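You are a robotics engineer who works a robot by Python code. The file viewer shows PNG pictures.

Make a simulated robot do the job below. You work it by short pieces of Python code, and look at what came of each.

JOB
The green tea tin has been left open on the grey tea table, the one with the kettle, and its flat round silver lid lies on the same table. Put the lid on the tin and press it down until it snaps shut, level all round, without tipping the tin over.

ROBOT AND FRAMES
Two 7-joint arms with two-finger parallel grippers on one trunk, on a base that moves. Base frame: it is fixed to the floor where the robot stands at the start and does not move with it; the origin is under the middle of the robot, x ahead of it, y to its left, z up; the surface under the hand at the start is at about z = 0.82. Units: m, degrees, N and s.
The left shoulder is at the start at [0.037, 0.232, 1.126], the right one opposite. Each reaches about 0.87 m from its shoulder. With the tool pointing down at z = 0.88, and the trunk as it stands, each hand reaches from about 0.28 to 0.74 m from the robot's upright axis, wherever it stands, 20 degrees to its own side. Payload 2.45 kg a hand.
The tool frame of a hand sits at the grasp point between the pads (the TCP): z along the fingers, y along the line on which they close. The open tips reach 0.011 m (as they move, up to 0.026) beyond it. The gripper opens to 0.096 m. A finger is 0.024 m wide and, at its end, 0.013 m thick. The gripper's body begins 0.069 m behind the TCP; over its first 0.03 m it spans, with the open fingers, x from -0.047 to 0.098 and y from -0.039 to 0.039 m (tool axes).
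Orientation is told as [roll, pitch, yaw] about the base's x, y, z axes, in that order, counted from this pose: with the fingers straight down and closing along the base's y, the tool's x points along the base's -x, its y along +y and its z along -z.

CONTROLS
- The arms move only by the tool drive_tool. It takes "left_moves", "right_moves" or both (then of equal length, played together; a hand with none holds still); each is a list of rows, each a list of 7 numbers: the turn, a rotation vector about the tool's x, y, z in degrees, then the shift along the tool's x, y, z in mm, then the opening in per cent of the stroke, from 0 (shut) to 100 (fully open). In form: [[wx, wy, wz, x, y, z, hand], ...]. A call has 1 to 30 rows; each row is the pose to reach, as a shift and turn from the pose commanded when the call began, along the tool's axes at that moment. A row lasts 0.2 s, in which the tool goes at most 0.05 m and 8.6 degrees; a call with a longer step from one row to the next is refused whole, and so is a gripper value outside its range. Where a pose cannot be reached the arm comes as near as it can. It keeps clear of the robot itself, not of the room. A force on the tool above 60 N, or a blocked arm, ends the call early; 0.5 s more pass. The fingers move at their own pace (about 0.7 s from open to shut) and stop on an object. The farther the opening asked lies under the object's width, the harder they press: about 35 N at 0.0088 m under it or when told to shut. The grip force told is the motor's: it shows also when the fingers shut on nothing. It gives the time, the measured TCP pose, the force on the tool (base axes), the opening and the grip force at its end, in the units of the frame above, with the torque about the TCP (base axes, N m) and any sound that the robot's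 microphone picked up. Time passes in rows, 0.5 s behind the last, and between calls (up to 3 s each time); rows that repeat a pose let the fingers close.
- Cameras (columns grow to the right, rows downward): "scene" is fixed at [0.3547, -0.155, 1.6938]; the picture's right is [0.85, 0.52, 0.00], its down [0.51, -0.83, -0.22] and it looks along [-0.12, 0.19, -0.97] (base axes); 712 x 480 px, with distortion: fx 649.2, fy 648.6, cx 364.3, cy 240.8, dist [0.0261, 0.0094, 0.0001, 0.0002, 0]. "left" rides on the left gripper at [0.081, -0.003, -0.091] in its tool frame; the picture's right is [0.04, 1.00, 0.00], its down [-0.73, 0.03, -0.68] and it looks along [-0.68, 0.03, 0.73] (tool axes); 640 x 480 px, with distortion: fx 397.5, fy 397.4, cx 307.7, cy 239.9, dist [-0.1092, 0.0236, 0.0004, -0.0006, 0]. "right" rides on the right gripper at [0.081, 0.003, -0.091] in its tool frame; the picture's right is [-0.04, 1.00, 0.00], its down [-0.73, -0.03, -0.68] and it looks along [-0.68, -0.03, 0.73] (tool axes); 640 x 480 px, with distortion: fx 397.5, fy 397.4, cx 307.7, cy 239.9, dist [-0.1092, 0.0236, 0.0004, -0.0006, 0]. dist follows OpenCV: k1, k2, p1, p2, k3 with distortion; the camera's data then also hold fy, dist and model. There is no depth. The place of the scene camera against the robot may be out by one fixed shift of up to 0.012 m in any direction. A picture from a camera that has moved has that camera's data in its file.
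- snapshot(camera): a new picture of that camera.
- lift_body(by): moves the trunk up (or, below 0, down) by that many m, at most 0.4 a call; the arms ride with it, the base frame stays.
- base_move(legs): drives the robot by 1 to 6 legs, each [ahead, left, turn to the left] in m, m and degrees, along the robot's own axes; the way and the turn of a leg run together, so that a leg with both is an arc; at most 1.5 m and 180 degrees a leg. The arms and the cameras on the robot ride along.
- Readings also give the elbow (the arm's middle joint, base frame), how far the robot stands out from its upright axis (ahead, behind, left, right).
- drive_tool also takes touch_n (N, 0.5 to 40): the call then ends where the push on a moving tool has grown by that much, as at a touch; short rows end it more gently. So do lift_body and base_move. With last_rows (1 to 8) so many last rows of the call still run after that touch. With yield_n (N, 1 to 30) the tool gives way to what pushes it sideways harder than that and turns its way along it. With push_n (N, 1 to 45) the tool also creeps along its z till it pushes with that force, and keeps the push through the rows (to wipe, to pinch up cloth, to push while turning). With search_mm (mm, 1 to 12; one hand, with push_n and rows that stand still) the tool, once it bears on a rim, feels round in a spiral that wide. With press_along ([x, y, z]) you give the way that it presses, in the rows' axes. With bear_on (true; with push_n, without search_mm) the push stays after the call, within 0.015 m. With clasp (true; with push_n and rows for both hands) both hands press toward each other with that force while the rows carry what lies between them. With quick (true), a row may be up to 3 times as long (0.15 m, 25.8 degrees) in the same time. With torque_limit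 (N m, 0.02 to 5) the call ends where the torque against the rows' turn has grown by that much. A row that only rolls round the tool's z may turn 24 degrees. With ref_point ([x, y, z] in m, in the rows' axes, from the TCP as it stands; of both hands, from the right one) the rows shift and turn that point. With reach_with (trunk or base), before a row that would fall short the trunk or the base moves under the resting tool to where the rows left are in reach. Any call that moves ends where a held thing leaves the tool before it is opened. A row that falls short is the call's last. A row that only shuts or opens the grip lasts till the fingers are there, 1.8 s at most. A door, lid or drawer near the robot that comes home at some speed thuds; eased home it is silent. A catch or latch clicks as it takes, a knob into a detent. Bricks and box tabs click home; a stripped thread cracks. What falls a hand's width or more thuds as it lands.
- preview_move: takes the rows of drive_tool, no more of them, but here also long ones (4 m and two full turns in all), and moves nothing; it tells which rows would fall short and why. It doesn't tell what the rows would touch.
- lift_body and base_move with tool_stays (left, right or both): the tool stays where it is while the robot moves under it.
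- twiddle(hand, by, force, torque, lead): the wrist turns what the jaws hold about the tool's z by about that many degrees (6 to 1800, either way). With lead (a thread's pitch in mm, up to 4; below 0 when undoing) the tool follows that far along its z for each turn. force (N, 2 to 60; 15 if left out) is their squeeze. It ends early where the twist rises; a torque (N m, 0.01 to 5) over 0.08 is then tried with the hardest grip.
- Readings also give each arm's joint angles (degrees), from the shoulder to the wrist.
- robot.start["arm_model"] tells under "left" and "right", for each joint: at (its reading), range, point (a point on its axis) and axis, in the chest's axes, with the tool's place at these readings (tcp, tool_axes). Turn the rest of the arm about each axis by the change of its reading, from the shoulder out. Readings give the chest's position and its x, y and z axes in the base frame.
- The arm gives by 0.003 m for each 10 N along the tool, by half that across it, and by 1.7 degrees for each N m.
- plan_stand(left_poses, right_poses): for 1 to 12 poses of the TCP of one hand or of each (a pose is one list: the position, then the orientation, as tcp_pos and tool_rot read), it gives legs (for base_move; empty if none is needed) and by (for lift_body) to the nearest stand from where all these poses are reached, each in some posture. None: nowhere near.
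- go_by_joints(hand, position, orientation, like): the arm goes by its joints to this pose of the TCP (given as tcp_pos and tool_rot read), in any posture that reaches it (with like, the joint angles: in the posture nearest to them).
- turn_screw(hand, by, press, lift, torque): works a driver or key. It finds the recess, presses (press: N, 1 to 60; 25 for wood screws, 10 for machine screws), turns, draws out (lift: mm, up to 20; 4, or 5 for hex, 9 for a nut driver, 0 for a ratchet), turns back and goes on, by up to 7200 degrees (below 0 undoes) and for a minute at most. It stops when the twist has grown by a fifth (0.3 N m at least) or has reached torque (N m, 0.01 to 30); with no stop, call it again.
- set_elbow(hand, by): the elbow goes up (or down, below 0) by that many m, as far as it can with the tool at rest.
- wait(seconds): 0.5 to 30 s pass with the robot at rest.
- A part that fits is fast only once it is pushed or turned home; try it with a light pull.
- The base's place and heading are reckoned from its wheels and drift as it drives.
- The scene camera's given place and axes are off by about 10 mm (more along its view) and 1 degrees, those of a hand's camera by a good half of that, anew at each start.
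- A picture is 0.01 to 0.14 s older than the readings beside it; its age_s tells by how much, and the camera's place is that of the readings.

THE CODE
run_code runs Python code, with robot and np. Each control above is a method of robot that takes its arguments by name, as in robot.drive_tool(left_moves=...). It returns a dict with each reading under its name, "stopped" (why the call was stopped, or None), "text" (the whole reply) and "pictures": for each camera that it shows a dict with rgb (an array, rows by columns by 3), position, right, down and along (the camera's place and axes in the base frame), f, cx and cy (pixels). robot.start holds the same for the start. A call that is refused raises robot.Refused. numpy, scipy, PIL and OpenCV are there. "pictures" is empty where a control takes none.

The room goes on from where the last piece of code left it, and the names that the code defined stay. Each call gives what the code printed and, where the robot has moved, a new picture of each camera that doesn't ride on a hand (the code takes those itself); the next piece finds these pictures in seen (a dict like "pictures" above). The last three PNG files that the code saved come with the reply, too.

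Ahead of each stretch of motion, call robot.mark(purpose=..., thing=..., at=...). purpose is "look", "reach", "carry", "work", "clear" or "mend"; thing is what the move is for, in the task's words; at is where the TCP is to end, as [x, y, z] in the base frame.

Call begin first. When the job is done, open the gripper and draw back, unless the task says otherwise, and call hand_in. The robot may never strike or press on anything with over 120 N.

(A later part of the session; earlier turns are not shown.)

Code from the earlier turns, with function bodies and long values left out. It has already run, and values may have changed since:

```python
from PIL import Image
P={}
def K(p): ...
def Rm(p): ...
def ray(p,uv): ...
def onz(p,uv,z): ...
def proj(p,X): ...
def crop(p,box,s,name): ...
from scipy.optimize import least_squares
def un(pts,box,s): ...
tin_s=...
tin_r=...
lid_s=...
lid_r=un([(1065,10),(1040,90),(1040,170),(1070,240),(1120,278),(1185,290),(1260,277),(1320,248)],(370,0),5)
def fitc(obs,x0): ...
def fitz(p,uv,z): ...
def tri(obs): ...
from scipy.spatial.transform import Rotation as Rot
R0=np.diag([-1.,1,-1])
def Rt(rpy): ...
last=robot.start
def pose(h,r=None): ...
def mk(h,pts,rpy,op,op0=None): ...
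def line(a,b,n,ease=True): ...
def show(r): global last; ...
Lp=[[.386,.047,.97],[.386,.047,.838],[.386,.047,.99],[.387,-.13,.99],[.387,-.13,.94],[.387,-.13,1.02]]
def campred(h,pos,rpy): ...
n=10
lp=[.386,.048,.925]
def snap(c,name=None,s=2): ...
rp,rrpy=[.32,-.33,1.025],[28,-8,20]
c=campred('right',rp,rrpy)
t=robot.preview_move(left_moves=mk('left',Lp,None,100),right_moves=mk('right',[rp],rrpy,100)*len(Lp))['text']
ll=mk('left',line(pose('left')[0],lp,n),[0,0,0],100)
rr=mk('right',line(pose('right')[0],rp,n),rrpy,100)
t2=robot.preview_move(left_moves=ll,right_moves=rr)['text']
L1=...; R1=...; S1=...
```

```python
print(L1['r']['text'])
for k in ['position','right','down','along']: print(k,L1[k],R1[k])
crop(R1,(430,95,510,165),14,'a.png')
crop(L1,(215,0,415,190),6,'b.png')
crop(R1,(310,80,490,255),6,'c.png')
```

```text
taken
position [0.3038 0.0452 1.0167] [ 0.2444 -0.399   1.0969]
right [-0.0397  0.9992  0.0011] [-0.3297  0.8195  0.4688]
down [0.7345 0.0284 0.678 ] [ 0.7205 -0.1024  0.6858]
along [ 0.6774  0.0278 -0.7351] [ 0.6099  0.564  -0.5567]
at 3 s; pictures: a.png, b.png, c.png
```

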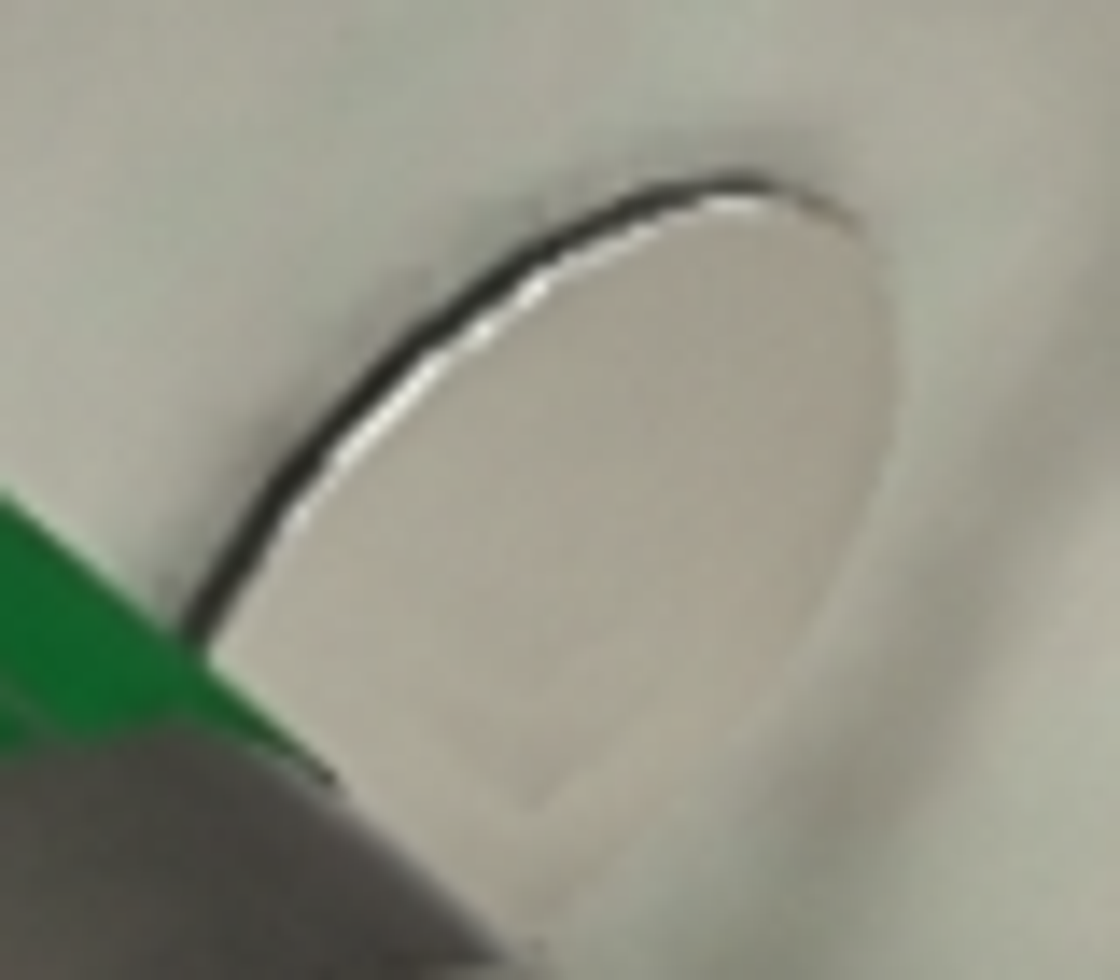

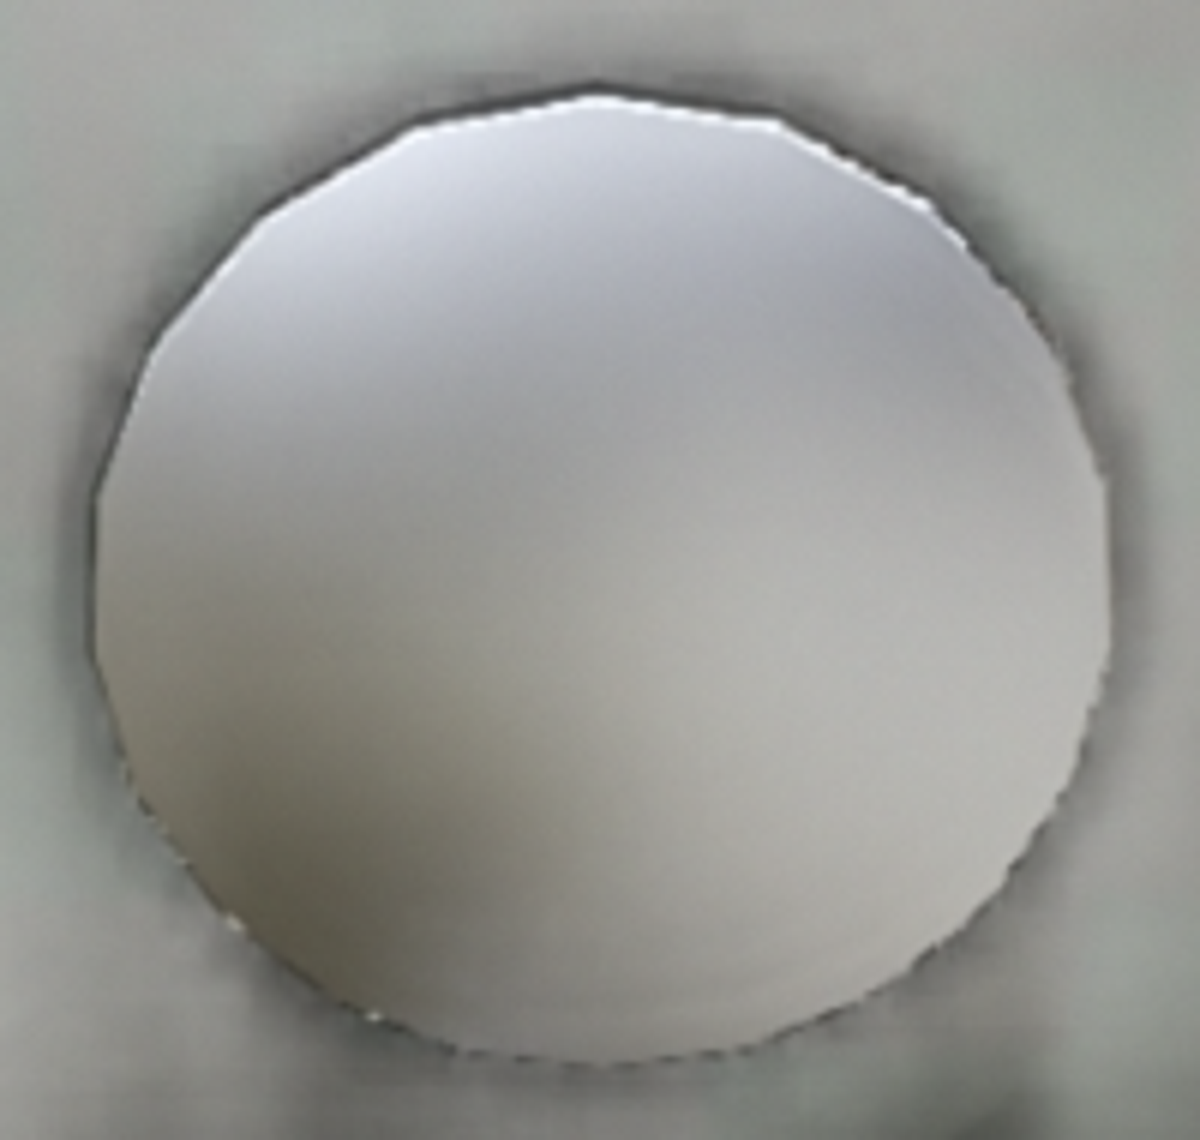

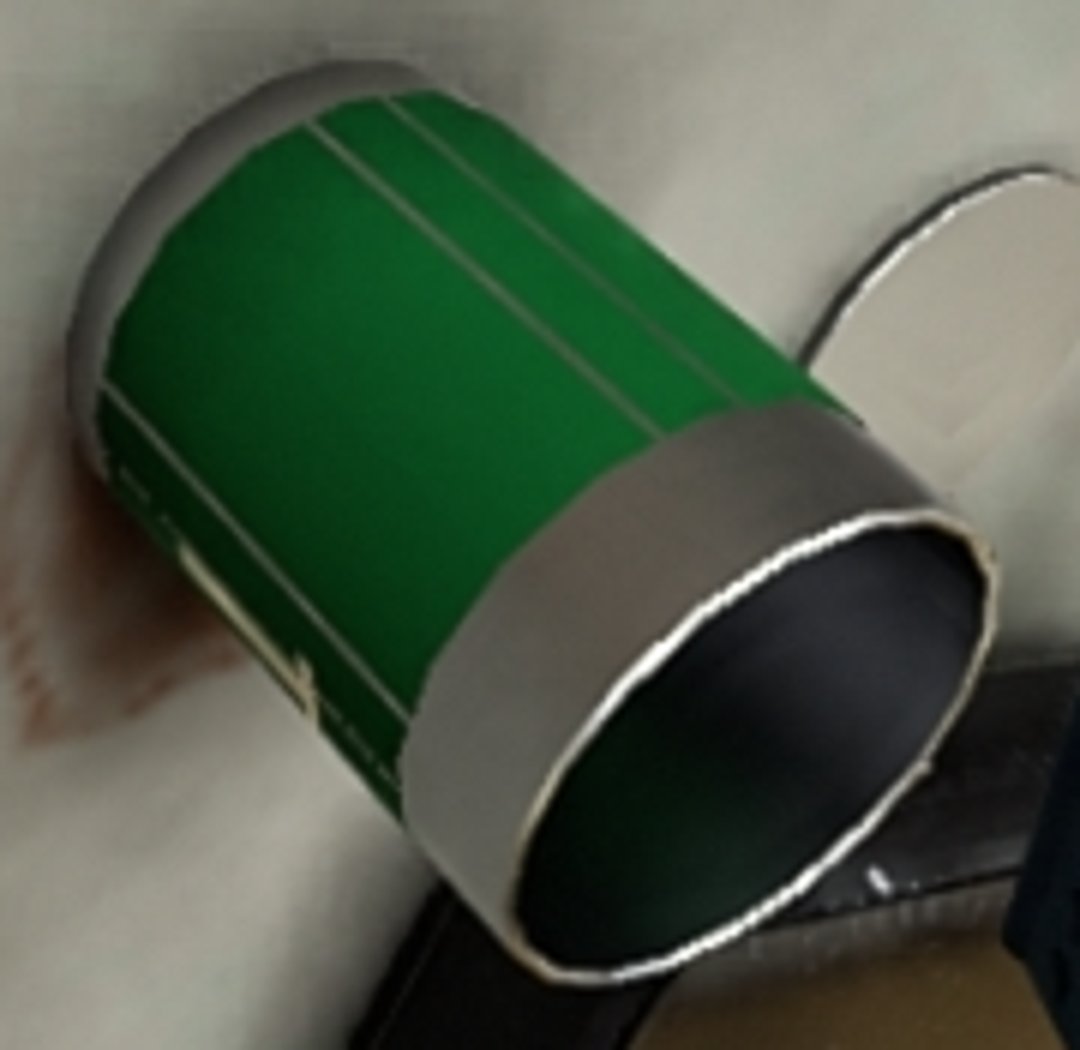

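```python
crop(L1,(60,145,200,345),6,'a.png')
crop(L1,(430,160,570,360),6,'b.png')
crop(L1,(230,210,350,330),9,'c.png')
```

```text
at 3 s; pictures: a.png, b.png, c.png
```

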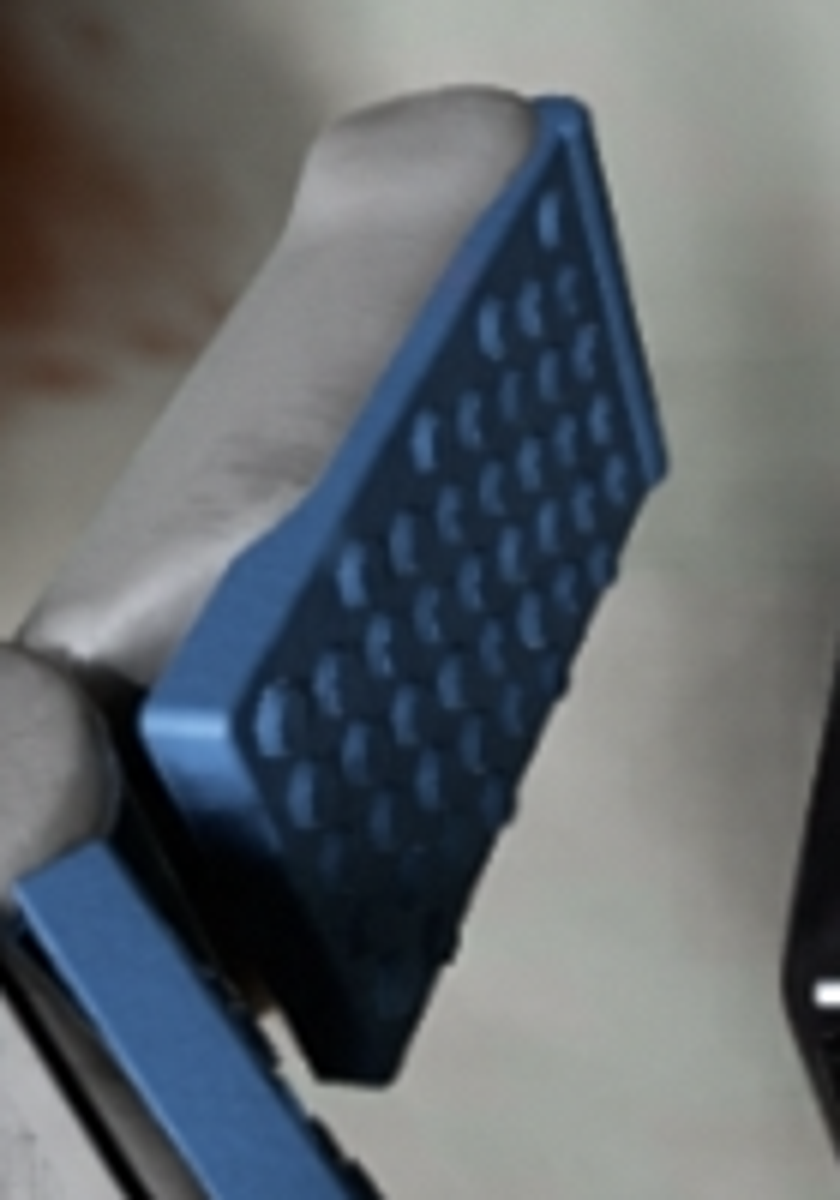

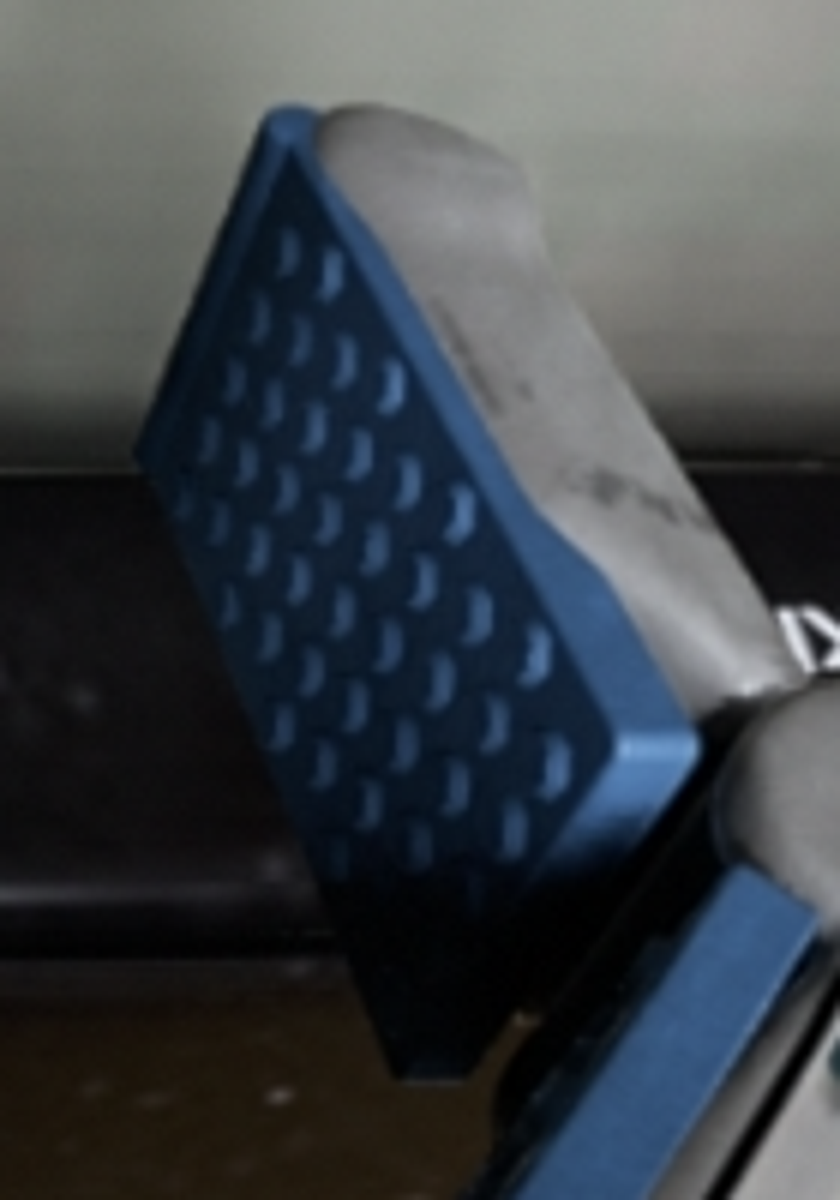

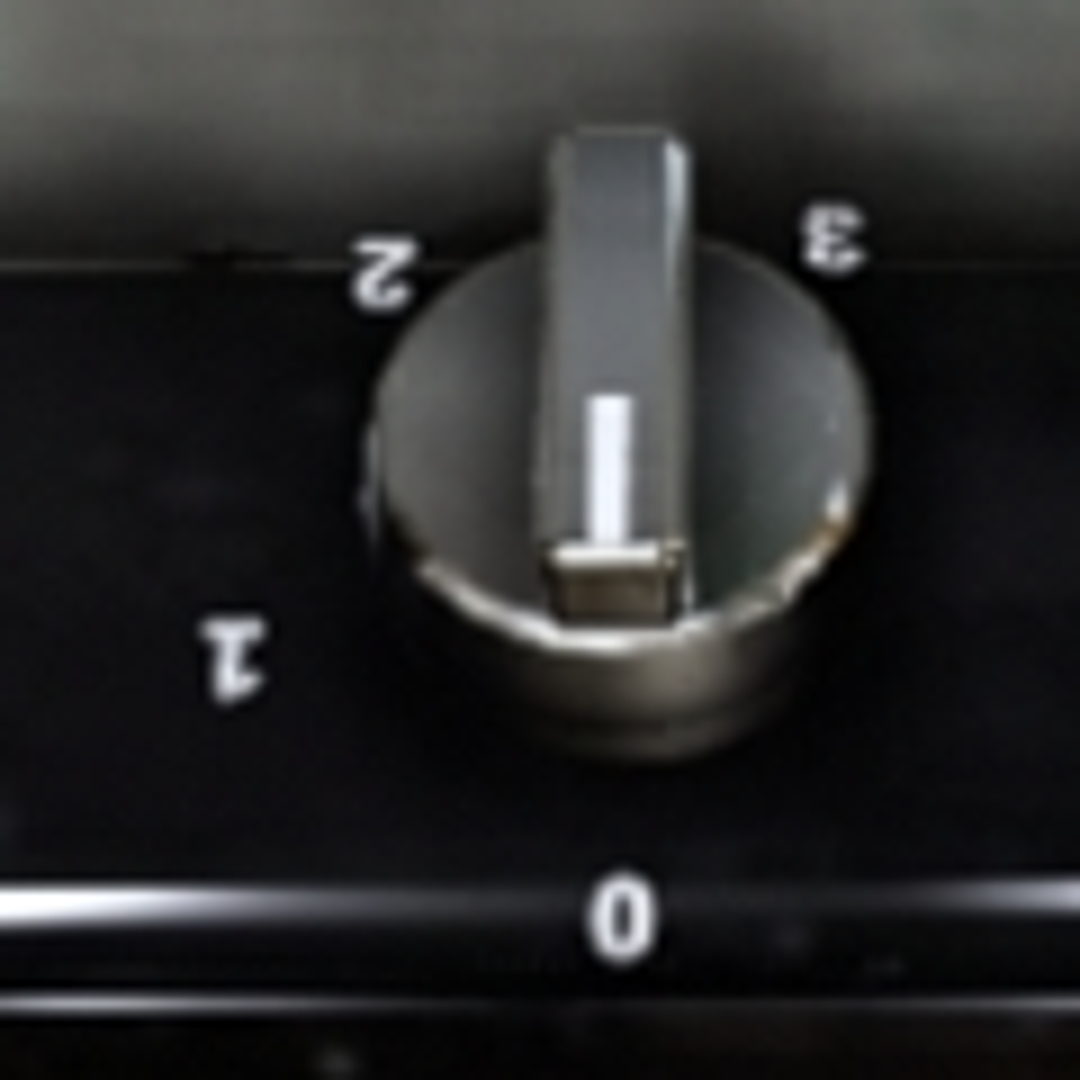

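```python
crop(R1,(70,170,210,370),6,'a.png')
crop(P['right'],(460,160,600,360),6,'b.png')
crop(P['left'],(170,0,270,100),10,'c.png')
```

```text
at 3 s; pictures: a.png, b.png, c.png
```

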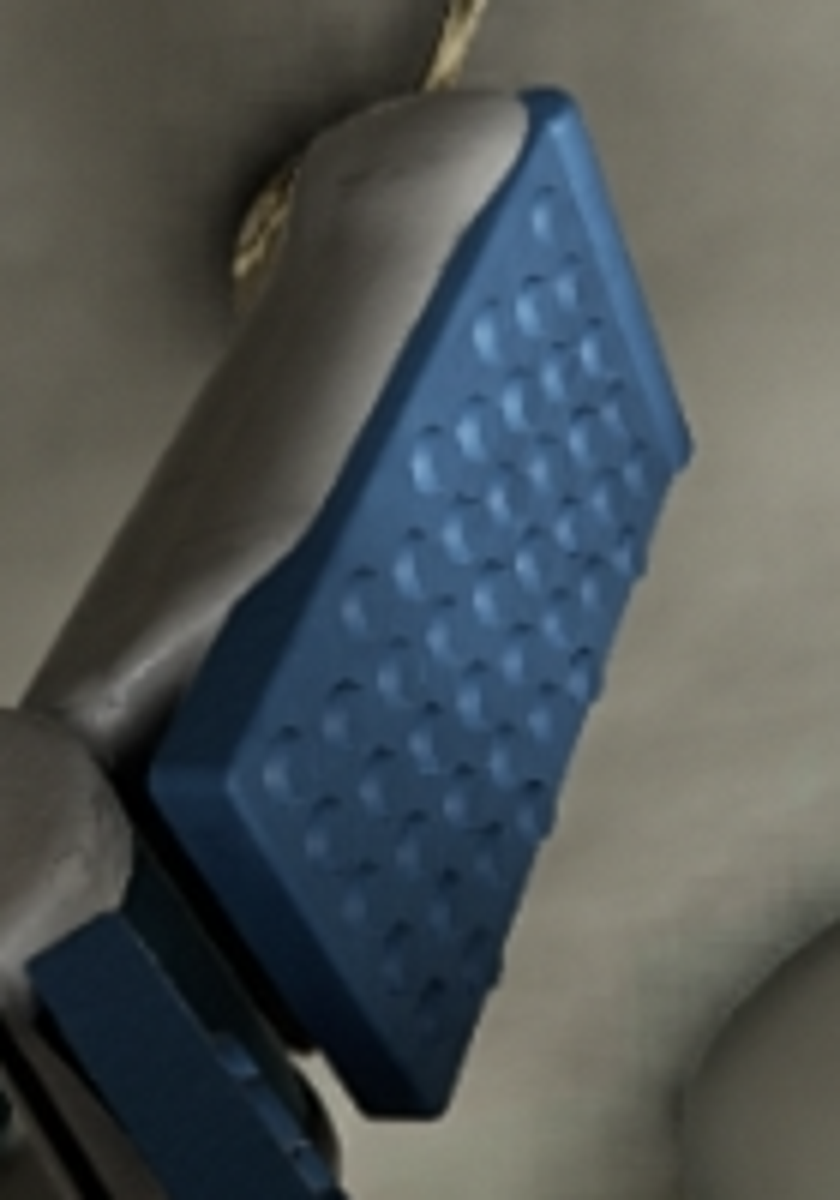

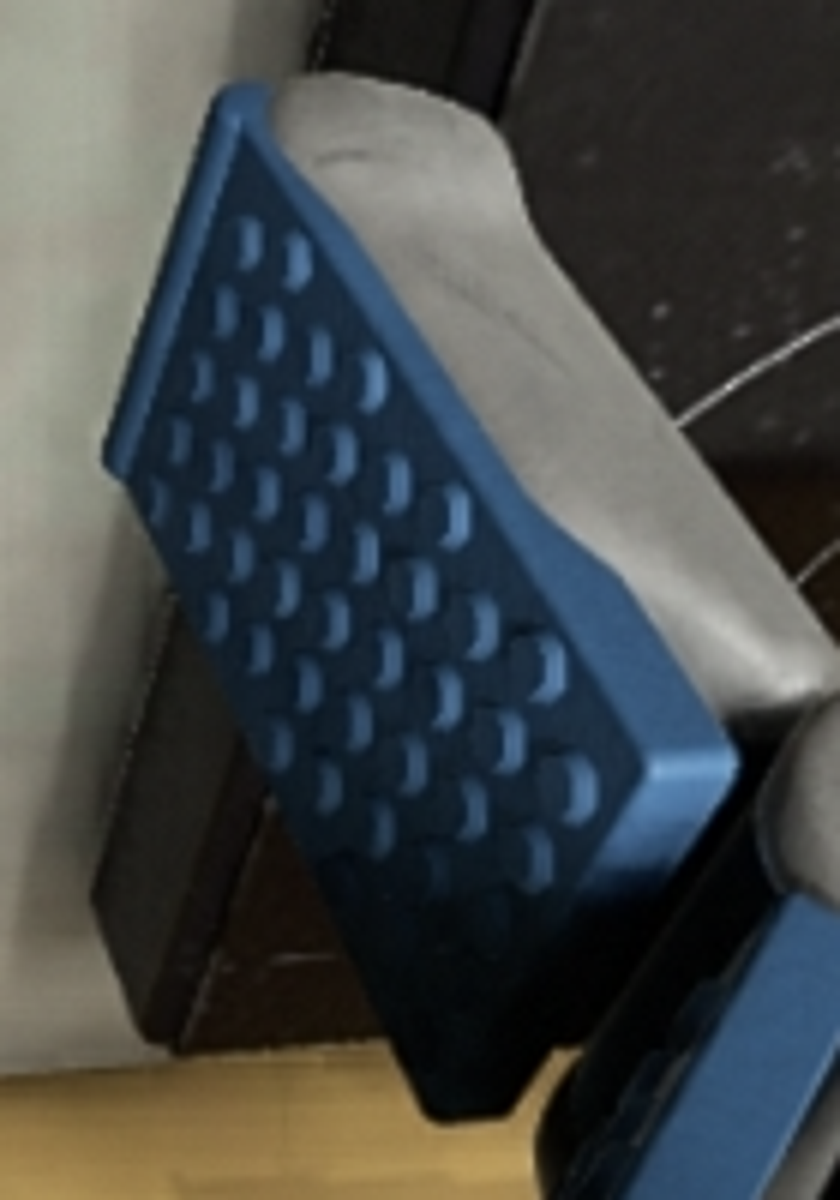

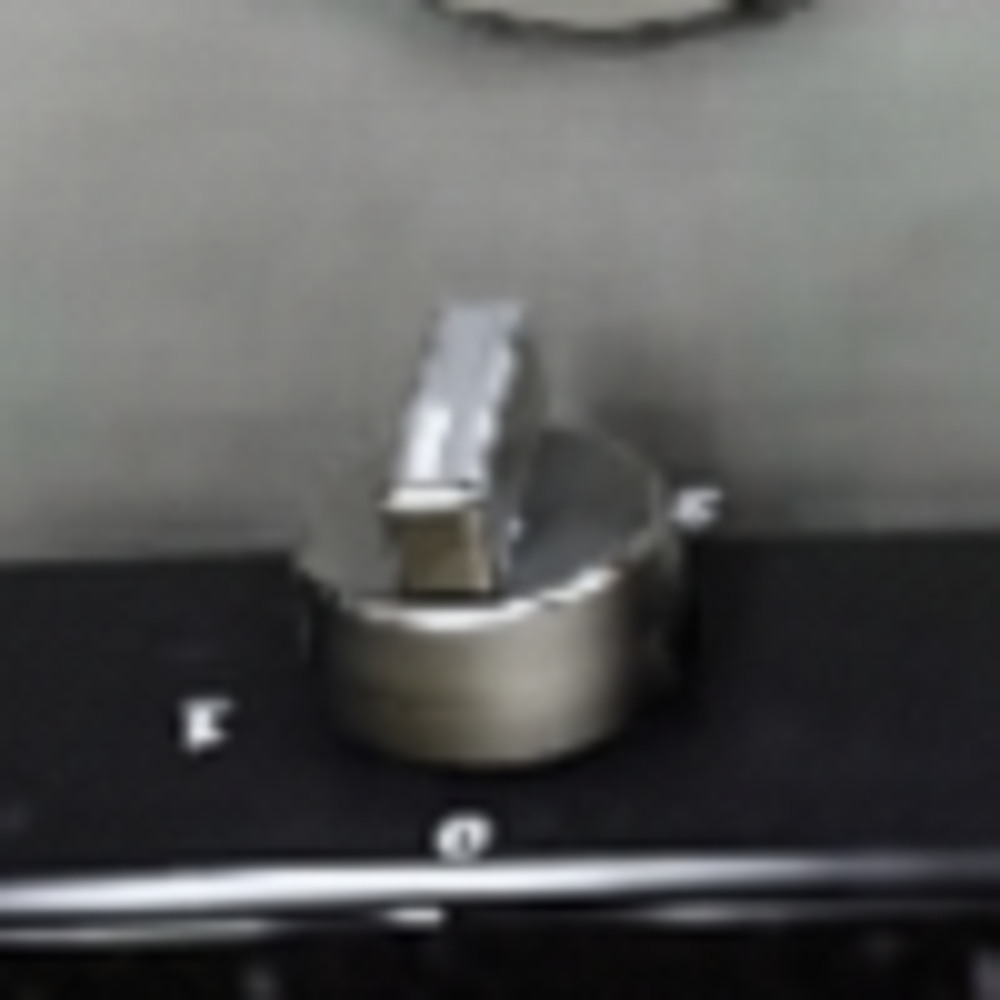

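```python
from scipy.ndimage import map_coordinates, gaussian_filter
r1=last
MP={'left':np.array([.081,-.003,-.091]),'right':np.array([.081,.003,-.091])}
MR={}
for h,ps in [('left',[(P['left'],robot.start),(L1,r1)]),('right',[(P['right'],robot.start),(R1,r1)])]:
    MR[h]=Rot.from_matrix([Rm(p)@pose(h,r)[1] for p,r in ps]).mean().as_matrix()  # rows: cam axes in tool
V={}
def addv(name,h,p,r):
    if h=='scene': V[name]=dict(h=h,p=p); return
    Rtool=Rm(p).T@MR[h]; t1=p['position']-Rtool@MP[h]; t2,R2=pose(h,r)
    V[name]=dict(h=h,p=p,t=(t1+t2)/2,R=Rot.from_matrix([Rtool,R2]).mean().as_matrix()); print(name,t1,t2)
addv('S','scene',S1,None);addv('L0','left',P['left'],robot.start);addv('L1','left',L1,r1);addv('R0','right',P['right'],robot.start);addv('R1','right',R1,r1)
def gray(p): return p['rgb'].astype(float).mean(2)
def refine(p,uv,cen,mode,w=3):
    g=gaussian_filter(gray(p),.6); out=[]
    uv=np.array(uv,float)
    for q in uv:
        d=q-cen; d/=np.linalg.norm(d); s=np.arange(-w,w+.01,.1); pts=q+s[:,None]*d
        v=map_coordinates(g,[pts[:,1],pts[:,0]],order=3,mode='nearest')
        if mode=='max': i=np.argmax(v)
        elif mode=='fall': i=np.argmin(np.gradient(v))
        elif mode=='rise': i=np.argmax(np.gradient(v))
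        elif mode=='min': i=np.argmin(v)
        if 1<i<len(s)-2: out.append(pts[i])
    return np.array(out)
def h2(pts): return un(pts,(0,0),2)
def rf(v,pts,mode='max',w=3,cen=None):
    pts=np.array(pts); return refine(V[v]['p'],pts,pts.mean(0) if cen is None else np.array(cen,float),mode,w)
PTS={'m0':{'L0':un([(463,835)],(170,0),10)[0],'L1':un([(622,917)],(230,210),9)[0],'R0':un([(1221,667)],(370,0),5)[0],'S':un([(1079,717)],(415,225),9)[0],'R1':un([(879,880)],(310,80),6)[0]},
 'm1':{'L0':un([(203,722)],(170,0),10)[0],'L1':un([(232,657)],(230,210),9)[0],'R0':un([(1050,612)],(370,0),5)[0],'S':un([(949,882)],(415,225),9)[0]},
 'm2':{'L1':un([(385,273)],(230,210),9)[0],'R0':un([(1025,512)],(370,0),5)[0],'S':un([(880,835)],(415,225),9)[0]},
 'm3':{'L0':un([(695,507)],(170,0),10)[0],'L1':un([(830,238)],(230,210),9)[0]},
 's1':{'L0':h2([(432,517)])[0],'S':h2([(1367,815)])[0],'R1':h2([(756,652)])[0]},
 's2':{'L0':h2([(569,447)])[0],'S':h2([(1331,650)])[0]},
 's3':{'L0':h2([(572,556)])[0],'R1':h2([(810,650)])[0]}}
CIR={'lid':{'S':lid_s,'R0':lid_r,
   'L1':un([(597,93),(690,108),(778,122),(925,203),(1040,335),(1105,490),(1109,640),(1075,775),(1000,890),(890,985),(750,1046),(605,1064),(460,1048),(325,992),(210,895),(130,780),(95,650),(100,495),(155,350),(265,217),(420,128),(510,112)],(215,0),6),
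   'R1':un([(215,655),(295,520),(385,412),(480,330),(540,282),(640,228),(725,203),(820,212),(885,290),(897,400),(868,520),(820,620)],(430,95),14),
   'L0':un([(480,12),(590,28),(700,14)],(170,0),10)},
 'rim':{'S':tin_s,'R0':tin_r,'R1':un([(510,915),(525,830),(570,755),(625,685),(695,618),(775,562),(850,528),(915,516),(965,532),(990,575),(985,640),(950,725),(885,812),(805,882),(720,938),(640,970),(575,977),(535,958)],(310,80),6)},
 'ro':{'S':rf('S',h2([(1226,610),(1245,535),(1300,482),(1375,465),(1418,470),(1240,690),(1290,758),(1360,793),(1415,800)]),cen=(695,316)),
   'L0':rf('L0',h2([(441,465),(470,390),(540,341),(625,326),(710,341),(785,393),(814,465),(790,535),(715,587),(625,602),(535,586),(465,535)])),
   'L1':rf('L1',h2([(572,838),(620,806),(700,778),(780,766),(850,764),(920,769),(960,776)]),cen=(400,480)),
   'R1':rf('R1',h2([(766,660),(790,610),(850,553),(920,518),(955,513),(967,530),(948,572),(890,628),(820,668),(782,676)]),w=2.5),
   'R0':rf('R0',h2([(1155,456),(1185,436),(1215,420),(1250,405),(1275,399)]),cen=(680,300))},
 'ri':{'S':rf('S',h2([(1321,620),(1340,578),(1390,557),(1420,562),(1345,678),(1400,699)]),cen=(696,314)),
   'L0':rf('L0',h2([(548,482),(590,432),(626,425),(680,441),(706,482),(680,524),(626,540),(572,523)])),
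   'L1':rf('L1',h2([(735,844),(780,835),(830,833),(870,841)]),cen=(400,480))},
 'base':{'R1':un([(68,370),(85,285),(135,200),(205,125),(280,78),(350,60),(400,66)],(310,80),6),
   'L1':h2([(5,68),(45,102),(80,150),(103,200),(111,245)])}}
PAD={'left':np.r_[un([(582,98),(670,470),(233,722),(392,1088)],(60,145),6),un([(268,108),(133,462),(615,745),(398,1082)],(430,160),6)],
     'right':np.r_[un([(570,90),(695,455),(232,783),(442,1120)],(70,170),6),un([(220,85),(102,465),(645,768),(425,1122)],(460,160),6)]}
def unpack(x):
    d={};i=0
    for k,n in LAY: d[k]=x[i:i+n]; i+=n
    return d
def camof(name,d):
    v=V[name]; p=dict(v['p']); h=v['h']; m=d['m'+h]
    if h=='scene':
        R=Rm(p)@Rot.from_rotvec(m[3:]).as_matrix(); pos=p['position']+m[:3]
    else:
        e=d.get('e'+name,np.zeros(6)); Rtool=Rot.from_rotvec(e[3:]).as_matrix()@v['R']
        R=MR[h]@Rot.from_rotvec(m[3:]).as_matrix()@Rtool.T; pos=v['t']+e[:3]+Rtool@(MP[h]+m[:3])
    p['position']=pos;p['right'],p['down'],p['along']=R; return p
def toolcam(h,d):
    p=dict(P[h]); m=d['m'+h]; p['position']=MP[h]+m[:3]; p['right'],p['down'],p['along']=MR[h]@Rot.from_rotvec(m[3:]).as_matrix(); return p
def cres(p,uv,c):
    Q=onz(p,uv,c[2]); a=np.arctan2(Q[:,1]-c[1],Q[:,0]-c[0])
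    f=lambda a:proj(p,np.c_[c[0]+c[3]*np.cos(a),c[1]+c[3]*np.sin(a),np.full(len(a),c[2])])
    u=f(a);t=f(a+1e-3)-u;t/=np.linalg.norm(t,axis=1)[:,None]
    return (uv-u)[:,0]*t[:,1]-(uv-u)[:,1]*t[:,0]
def resid(x,verbose=False):
    d=unpack(x); C={n:camof(n,d) for n in V}; out=[]
    def add(n,r,s):
        out.append(np.ravel(r)/s)
        if verbose: print(n,np.round(np.sqrt(np.mean(np.square(r))),2),end='; ')
    out.append(d['mscene']/np.r_[[.01]*3,[.015]*3])
    for h in ['left','right']:
        out.append(d['m'+h]/np.r_[[.004]*3,[.008]*3])
        w,w2,zb,yb=d['pad']; hw=.048 if h=='left' else .0479
        X=[[w,-hw,.011],[-w,-hw,.011],[w2,-hw-yb,zb],[-w2,-hw-yb,zb],[w,hw,.011],[-w,hw,.011],[w2,hw+yb,zb],[-w2,hw+yb,zb]]
        add('pad'+h,proj(toolcam(h,d),X)-PAD[h],1.)
    out.append([(d['pad'][3]-.0005)/.0007])
    for n in V:
        if 'e'+n in d: out.append(d['e'+n]/np.r_[.0012,.0005,.0012,[.0015]*3])
    for k,o in PTS.items():
        for n,uv in o.items(): add(k+n,proj(C[n],d[k])[0]-uv,.6)
    for k,o in CIR.items():
        for n,uv in o.items(): add(k+n,cres(C[n],uv,d[k]),.7)
    out.append((d['ro'][:3]-d['ri'][:3])/.0003); out.append((d['rim'][:2]-d['base'][:2])/.0003)
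    return np.concatenate(out)
init={'mscene':np.zeros(6),'mleft':np.zeros(6),'mright':np.zeros(6),'pad':[.011,.011,-.026,.0005],'lid':[.386,.047,.83,.042],'rim':[.387,-.13,.95,.04],'base':[.387,-.13,.82,.041],'ro':[.665,.14,.875,.1],'ri':[.665,.14,.875,.045]}
for k,o in PTS.items(): init[k]=tri([(V[n]['p'],uv) for n,uv in o.items()])[0]
def solve():
    global LAY,D,SD
    for n in V:
        if V[n]['h']!='scene' and 'e'+n not in init: init['e'+n]=np.zeros(6)
    LAY=[(k,len(v)) for k,v in init.items()]
    s=least_squares(resid,np.concatenate([np.array(v,float) for v in init.values()]),x_scale=.001,loss='soft_l1',f_scale=2)
    D=unpack(s.x); SD=unpack(np.sqrt(np.diag(np.linalg.inv(s.jac.T@s.jac)))); resid(s.x,True); print()
    for k in D: print(k,D[k],SD[k]); init[k]=D[k]
solve()
```

```text
L0 [0.4344 0.1253 1.1152] [0.4358 0.1251 1.1169]
L1 [0.3847 0.0484 0.9256] [0.3825 0.0481 0.9247]
R0 [ 0.387  -0.2312  1.1211] [ 0.3902 -0.2309  1.1199]
R1 [ 0.3167 -0.3299  1.0273] [ 0.3177 -0.3307  1.0266]
padleft 0.39; padright 0.18; m0L0 0.08; m0L1 0.06; m0R0 0.03; m0S 0.04; m0R1 0.1; m1L0 0.04; m1L1 0.02; m1R0 0.09; m1S 0.19; m2L1 0.08; m2R0 0.11; m2S 0.04; m3L0 0.01; m3L1 0.01; s1L0 0.07; s1S 0.07; s1R1 0.04; s2L0 0.09; s2S 0.09; s3L0 0.08; s3R1 0.11; lidS 0.3; lidR0 0.12; lidL1 0.44; lidR1 0.25; lidL0 0.15; rimS 0.33; rimR0 0.22; rimR1 0.37; roS 0.1; roL0 0.16; roL1 0.15; roR1 0.14; roR0 0.06; riS 0.15; riL0 0.13; riL1 0.15; baseR1 0.3; baseL1 0.51; 
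mscene [ 0.0033 -0.0065 -0.0059 -0.0115  0.0003  0.0078] [0.0033 0.0037 0.0029 0.0048 0.0042 0.0024]
mleft [-0.0045 -0.0025  0.0017 -0.0097  0.0046  0.0138] [0.0004 0.0004 0.0004 0.0024 0.003  0.0027]
mright [-0.0049 -0.0057  0.0078 -0.0052 -0.0005 -0.007 ] [0.0003 0.0003 0.0003 0.0019 0.0026 0.0023]
pad [ 0.0122  0.0115 -0.031   0.0013] [0.0001 0.0001 0.0002 0.0002]
lid [0.3935 0.0491 0.8225 0.0431] [0.0009 0.0006 0.0011 0.0002]
rim [ 0.3937 -0.1318  0.9382  0.0407] [0.0008 0.0005 0.0009 0.0001]
base [ 0.3935 -0.1318  0.8193  0.0417] [0.0008 0.0005 0.0015 0.0009]
ro [0.6634 0.1379 0.8822 0.1031] [0.0014 0.001  0.0013 0.0004]
ri [0.6634 0.1379 0.8821 0.0437] [0.0014 0.001  0.0013 0.0003]
m0 [0.488  0.0461 0.8792] [0.001  0.0006 0.0011]
m1 [0.4858 0.0201 0.8612] [0.001  0.0006 0.0012]
m2 [0.4786 0.0279 0.8316] [0.0011 0.0007 0.0014]
m3 [0.4759 0.0589 0.8289] [0.0013 0.0007 0.0016]
s1 [0.6959 0.0261 0.8821] [0.0016 0.0011 0.0016]
s2 [0.6372 0.1057 0.8816] [0.0017 0.0011 0.0021]
s3 [0.7244 0.1087 0.8823] [0.0021 0.0013 0.0018]
eL0 [ 0.     -0.0001  0.0004 -0.0002 -0.0003 -0.0002] [0.0009 0.0004 0.0009 0.0014 0.0014 0.0014]
eL1 [ 0.0005  0.     -0.0005 -0.0003  0.0001  0.0006] [0.0008 0.0004 0.0009 0.0014 0.0014 0.0014]
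eR0 [-0.0003  0.0003  0.0002  0.0004 -0.0003 -0.    ] [0.0008 0.0004 0.0009 0.0013 0.0014 0.0013]
eR1 [-0.0002 -0.0002 -0.     -0.0004  0.0001 -0.0001] [0.0008 0.0005 0.0009 0.0013 0.0014 0.0013]
at 3 s; pictures: none, as the robot has not moved
```

```python
tc=toolcam('left',D)
def onx(p,uv,x):
    d=ray(p,uv); o=np.array(p['position']); return o+d*((x-o[0])/d[:,0])[:,None]
for x in [.012,.015]: print(onx(tc,h2([(76,545),(1175,590),(333,905),(945,915)]),x))
# own record of the commanded left pose, tied to the fitted one
cur=V['L1']['t']+D['eL1'][:3]; print(cur)
def rowsL(pts,op):
    ops=op if np.ndim(op) else [op]*len(pts)
    return [[0,0,0,*map(float,R0.T@(np.array(p)-cur)*1000),float(o)] for p,o in zip(pts,ops)]
tgt=np.array([.3935,.0491,.842])
robot.mark(purpose='reach',thing='flat round silver lid',at=tgt.tolist())
show(robot.drive_tool(left_moves=rowsL(line(cur,tgt,6),100))); cur=tgt; r2=last
L2=snap('left','l.png'); R2=snap('right'); addv('L2','left',L2,r2)
crop(R2,(410,70,560,190),8,'a.png')
```

```text
[[ 0.012  -0.0616 -0.0344]
 [ 0.012   0.0616 -0.0342]
 [ 0.012  -0.0239 -0.0692]
 [ 0.012   0.0238 -0.0688]]
[[ 0.015  -0.059  -0.037 ]
 [ 0.015   0.0585 -0.0368]
 [ 0.015  -0.0231 -0.0701]
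 [ 0.015   0.0225 -0.0698]]
[0.3841 0.0483 0.9247]
stopped: None
t: 4.9
left_tcp_pos: [0.3925, 0.0485, 0.8434]
left_tool_rot: [0.1, 0.1, 0.0]
left_ft_force: [1.0, 0.8, -0.6]
left_wrist_torque: [-0.02, 0.01, -0.01]
left_width: 0.096
left_grip_force: 0.1
left_joint angles: [88.6, 27.6, -96.3, 115.4, -98.8, 84.2, -91.4]
left_elbow: [0.3554, 0.3626, 1.0865]
right_tcp_pos: [0.3177, -0.3309, 1.0265]
right_tool_rot: [28.0, -8.1, 20.1]
right_ft_force: [0.2, 0.0, 0.2]
right_wrist_torque: [-0.07, -0.02, -0.03]
right_width: 0.0957
right_grip_force: 0.1
right_joint angles: [-12.6, 86.1, 35.9, 125.6, -57.4, 91.6, -163.0]
right_elbow: [0.0596, -0.5756, 1.1142]
left joints allow a turn about the tool's z of: [80.0, -270.0]
trunk travel left (down, up): [-0.294, 0.273]
robot x, y, heading: [0.0001, -0.0019, -0.0]
stands out: [0.446, 0.275, 0.425, 0.648]
chest position: [0.0211, -0.003, 1.1263]
chest axes: [[0.9964, 0.0002, -0.0844], [0.0, 1.0, 0.0022], [0.0844, -0.0022, 0.9964]]
L2 [0.3931 0.0493 0.8412] [0.3925 0.0485 0.8434]
at 5 s; pictures: scene, l.png, a.png
```

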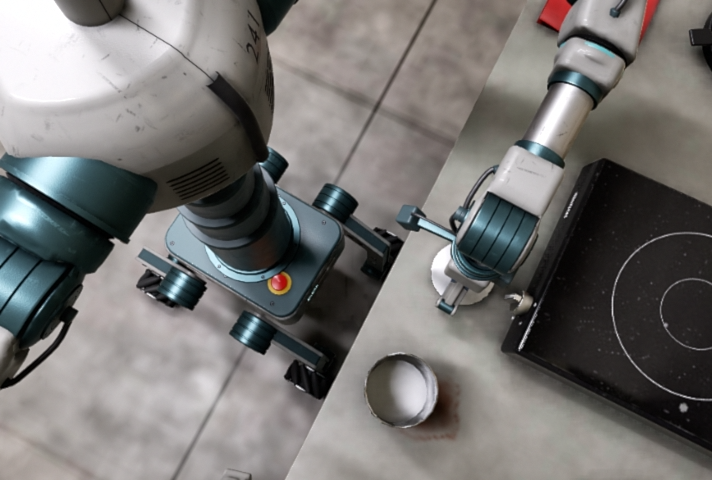

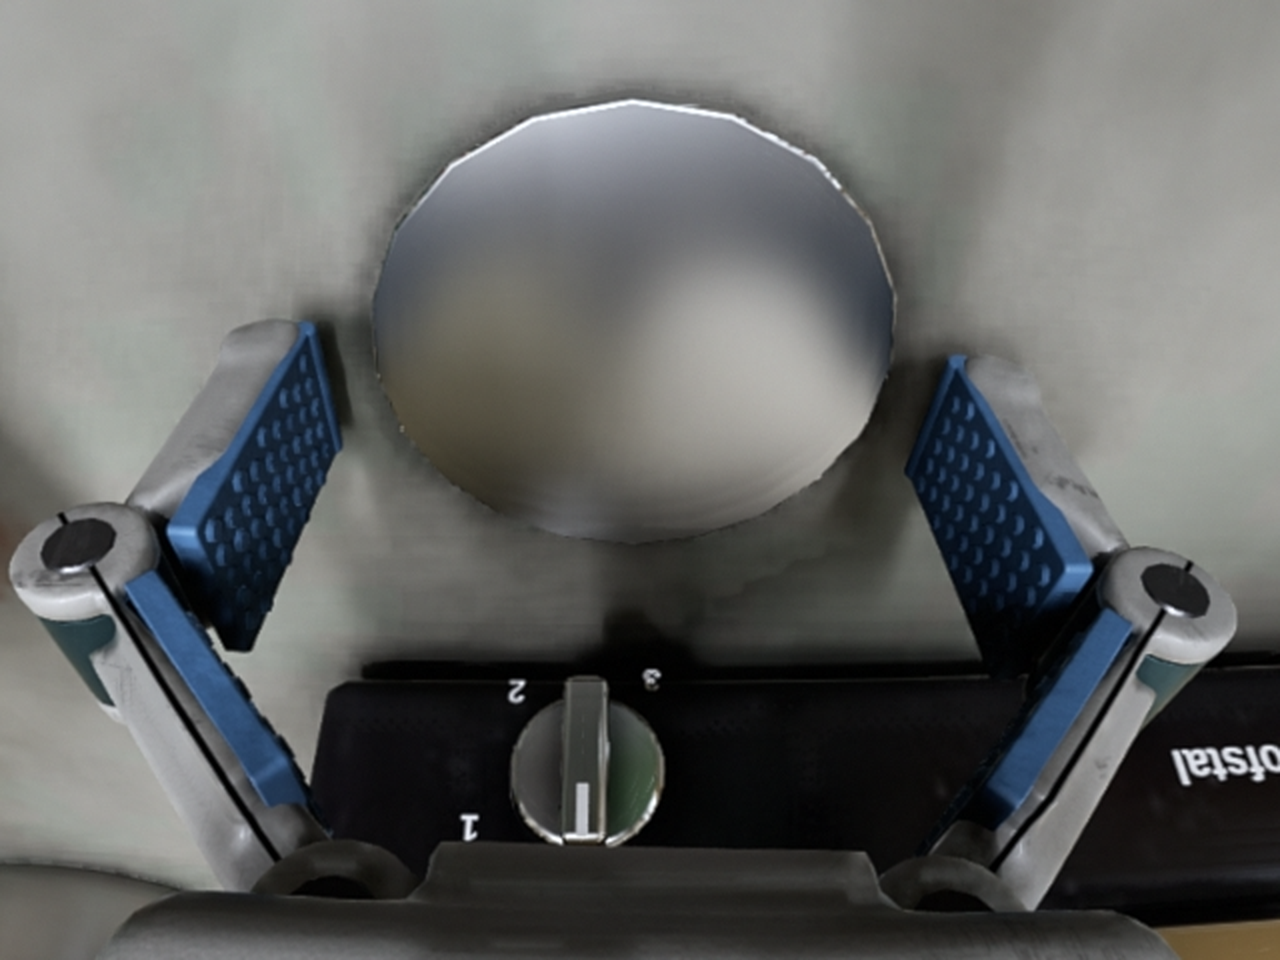

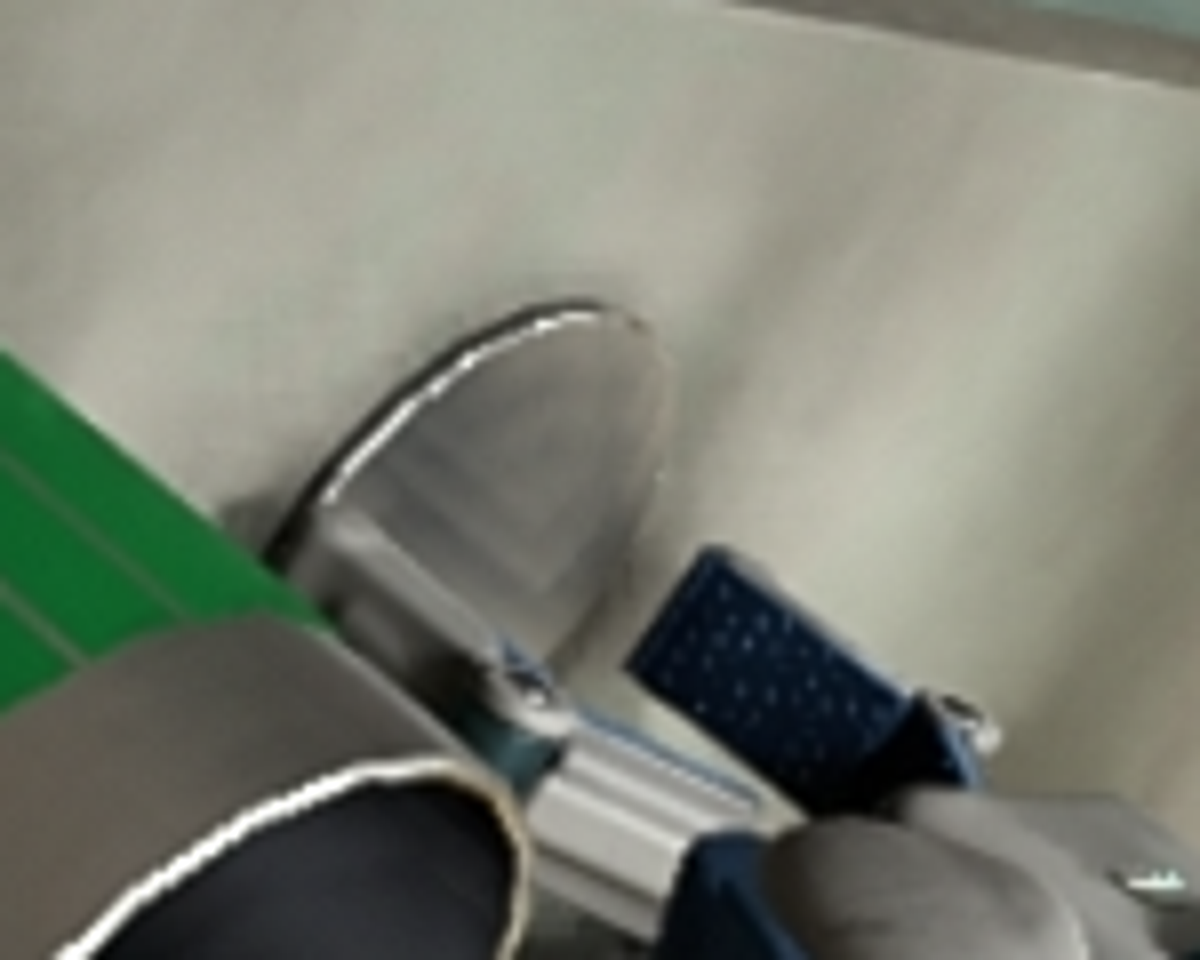

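```python
crop(L2,(230,30,410,110),8,'a.png')
crop(L2,(175,35,460,285),4,'b.png')
def blob(p,uv,r=8):
    g=gray(p); x,y=np.round(uv).astype(int); w=g[y-r:y+r+1,x-r:x+r+1]; w=np.clip(w-(w.max()+np.median(w))/2,0,None)>0
    yy,xx=np.nonzero(w); return np.array([x-r+(xx.min()+xx.max())/2,y-r+(yy.min()+yy.max())/2])
for k,uv in [('m1',(469,827)),('m2',(516,691)),('m3',(652,680))]:
    PTS[k]['L2']=blob(L2,h2([uv])[0]); print(PTS[k]['L2'],h2([uv]))
CIR['lid']['L2']=h2([(632,100),(735,116),(820,161),(873,228),(896,305),(889,377),(858,440),(810,487),(750,521),(690,538),(630,543),(560,533),(500,512),(440,472),(400,425),(378,370),(374,303),(396,232),(452,164),(533,119)])
solve()
print('L2 tool',V['L2']['t']+D['eL2'][:3])
C={n:camof(n,D) for n in V}
# table front edge
eS=rf('S',h2([(1030,50),(960,183),(880,345),(820,465),(760,580),(700,700),(640,820)]),'fall',cen=(900,500))
eR=rf('R1',h2([(100,34),(300,47),(500,67),(700,92),(900,120),(1100,156)]),'fall',cen=(250,900))
for z in [.81,.815,.82]: print(z,onz(C['S'],eS,z)[:,0],onz(C['R1'],eR,z)[:,0])
```

```text
[234.5 413. ] [[234.25 413.25]]
[258. 345.] [[257.75 345.25]]
[325.5 338. ] [[325.75 339.75]]
padleft 0.4; padright 0.18; m0L0 0.09; m0L1 0.08; m0R0 0.03; m0S 0.05; m0R1 0.11; m1L0 0.03; m1L1 0.05; m1R0 0.08; m1S 0.19; m1L2 0.02; m2L1 0.19; m2R0 0.07; m2S 0.06; m2L2 0.14; m3L0 0.16; m3L1 0.3; m3L2 0.15; s1L0 0.06; s1S 0.06; s1R1 0.05; s2L0 0.09; s2S 0.09; s3L0 0.07; s3R1 0.1; lidS 0.3; lidR0 0.12; lidL1 0.44; lidR1 0.25; lidL0 0.18; lidL2 0.41; rimS 0.33; rimR0 0.22; rimR1 0.37; roS 0.11; roL0 0.16; roL1 0.14; roR1 0.14; roR0 0.08; riS 0.15; riL0 0.13; riL1 0.15; baseR1 0.3; baseL1 0.52; 
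mscene [ 0.0034 -0.0065 -0.0056 -0.0115 -0.      0.0075] [0.0033 0.0037 0.0028 0.0047 0.0042 0.0024]
mleft [-0.0045 -0.0026  0.0017 -0.0095  0.0051  0.0142] [0.0003 0.0004 0.0003 0.002  0.0026 0.0026]
mright [-0.0049 -0.0058  0.0078 -0.005  -0.0007 -0.0067] [0.0003 0.0003 0.0003 0.0018 0.0024 0.0021]
pad [ 0.0122  0.0115 -0.031   0.0014] [0.0001 0.0001 0.0002 0.0002]
lid [0.3932 0.0493 0.8225 0.0431] [0.0008 0.0004 0.0009 0.0001]
rim [ 0.3935 -0.1318  0.9382  0.0407] [0.0007 0.0004 0.0007 0.0001]
base [ 0.3933 -0.1317  0.8192  0.0417] [0.0007 0.0004 0.0014 0.0008]
ro [0.6631 0.1381 0.8822 0.1031] [0.0013 0.0009 0.0011 0.0004]
ri [0.6631 0.1381 0.8822 0.0437] [0.0013 0.0009 0.0011 0.0003]
m0 [0.4877 0.0462 0.8792] [0.0009 0.0005 0.001 ]
m1 [0.4856 0.0202 0.8612] [0.0009 0.0005 0.0009]
m2 [0.4783 0.0279 0.8316] [0.001  0.0005 0.001 ]
m3 [0.4762 0.059  0.8279] [0.0011 0.0005 0.0011]
s1 [0.6957 0.0263 0.8821] [0.0015 0.001  0.0014]
s2 [0.6369 0.1059 0.8816] [0.0016 0.0009 0.002 ]
s3 [0.7241 0.1089 0.8824] [0.002  0.0012 0.0016]
eL0 [-0.0003 -0.0001  0.0003 -0.     -0.0002 -0.0002] [0.0008 0.0004 0.0009 0.0013 0.0014 0.0014]
eL1 [ 0.0002  0.0001 -0.0005 -0.0003  0.0003  0.0006] [0.0007 0.0003 0.0007 0.0014 0.0014 0.0013]
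eR0 [-0.0005  0.0003  0.0002  0.0004 -0.0003  0.    ] [0.0008 0.0004 0.0009 0.0013 0.0014 0.0013]
eR1 [-0.0004 -0.0002 -0.     -0.0004  0.0001 -0.0001] [0.0008 0.0005 0.0009 0.0013 0.0014 0.0013]
eL2 [ 0.0009 -0.0002  0.0001 -0.0002 -0.0004  0.0002] [0.0007 0.0004 0.0007 0.0014 0.0015 0.0014]
L2 tool [0.3937 0.0487 0.8424]
0.81 [0.2777 0.2956 0.3025 0.3084 0.3147 0.321 ] [0.336  0.3314 0.3268 0.3204 0.3117 0.2975]
0.815 [0.2781 0.2959 0.3028 0.3087 0.3149 0.3213] [0.3344 0.3299 0.3254 0.3192 0.3106 0.2966]
0.82 [0.2786 0.2963 0.3031 0.309  0.3152 0.3215] [0.3329 0.3285 0.3241 0.3179 0.3095 0.2958]
at 5 s; pictures: a.png, b.png
```

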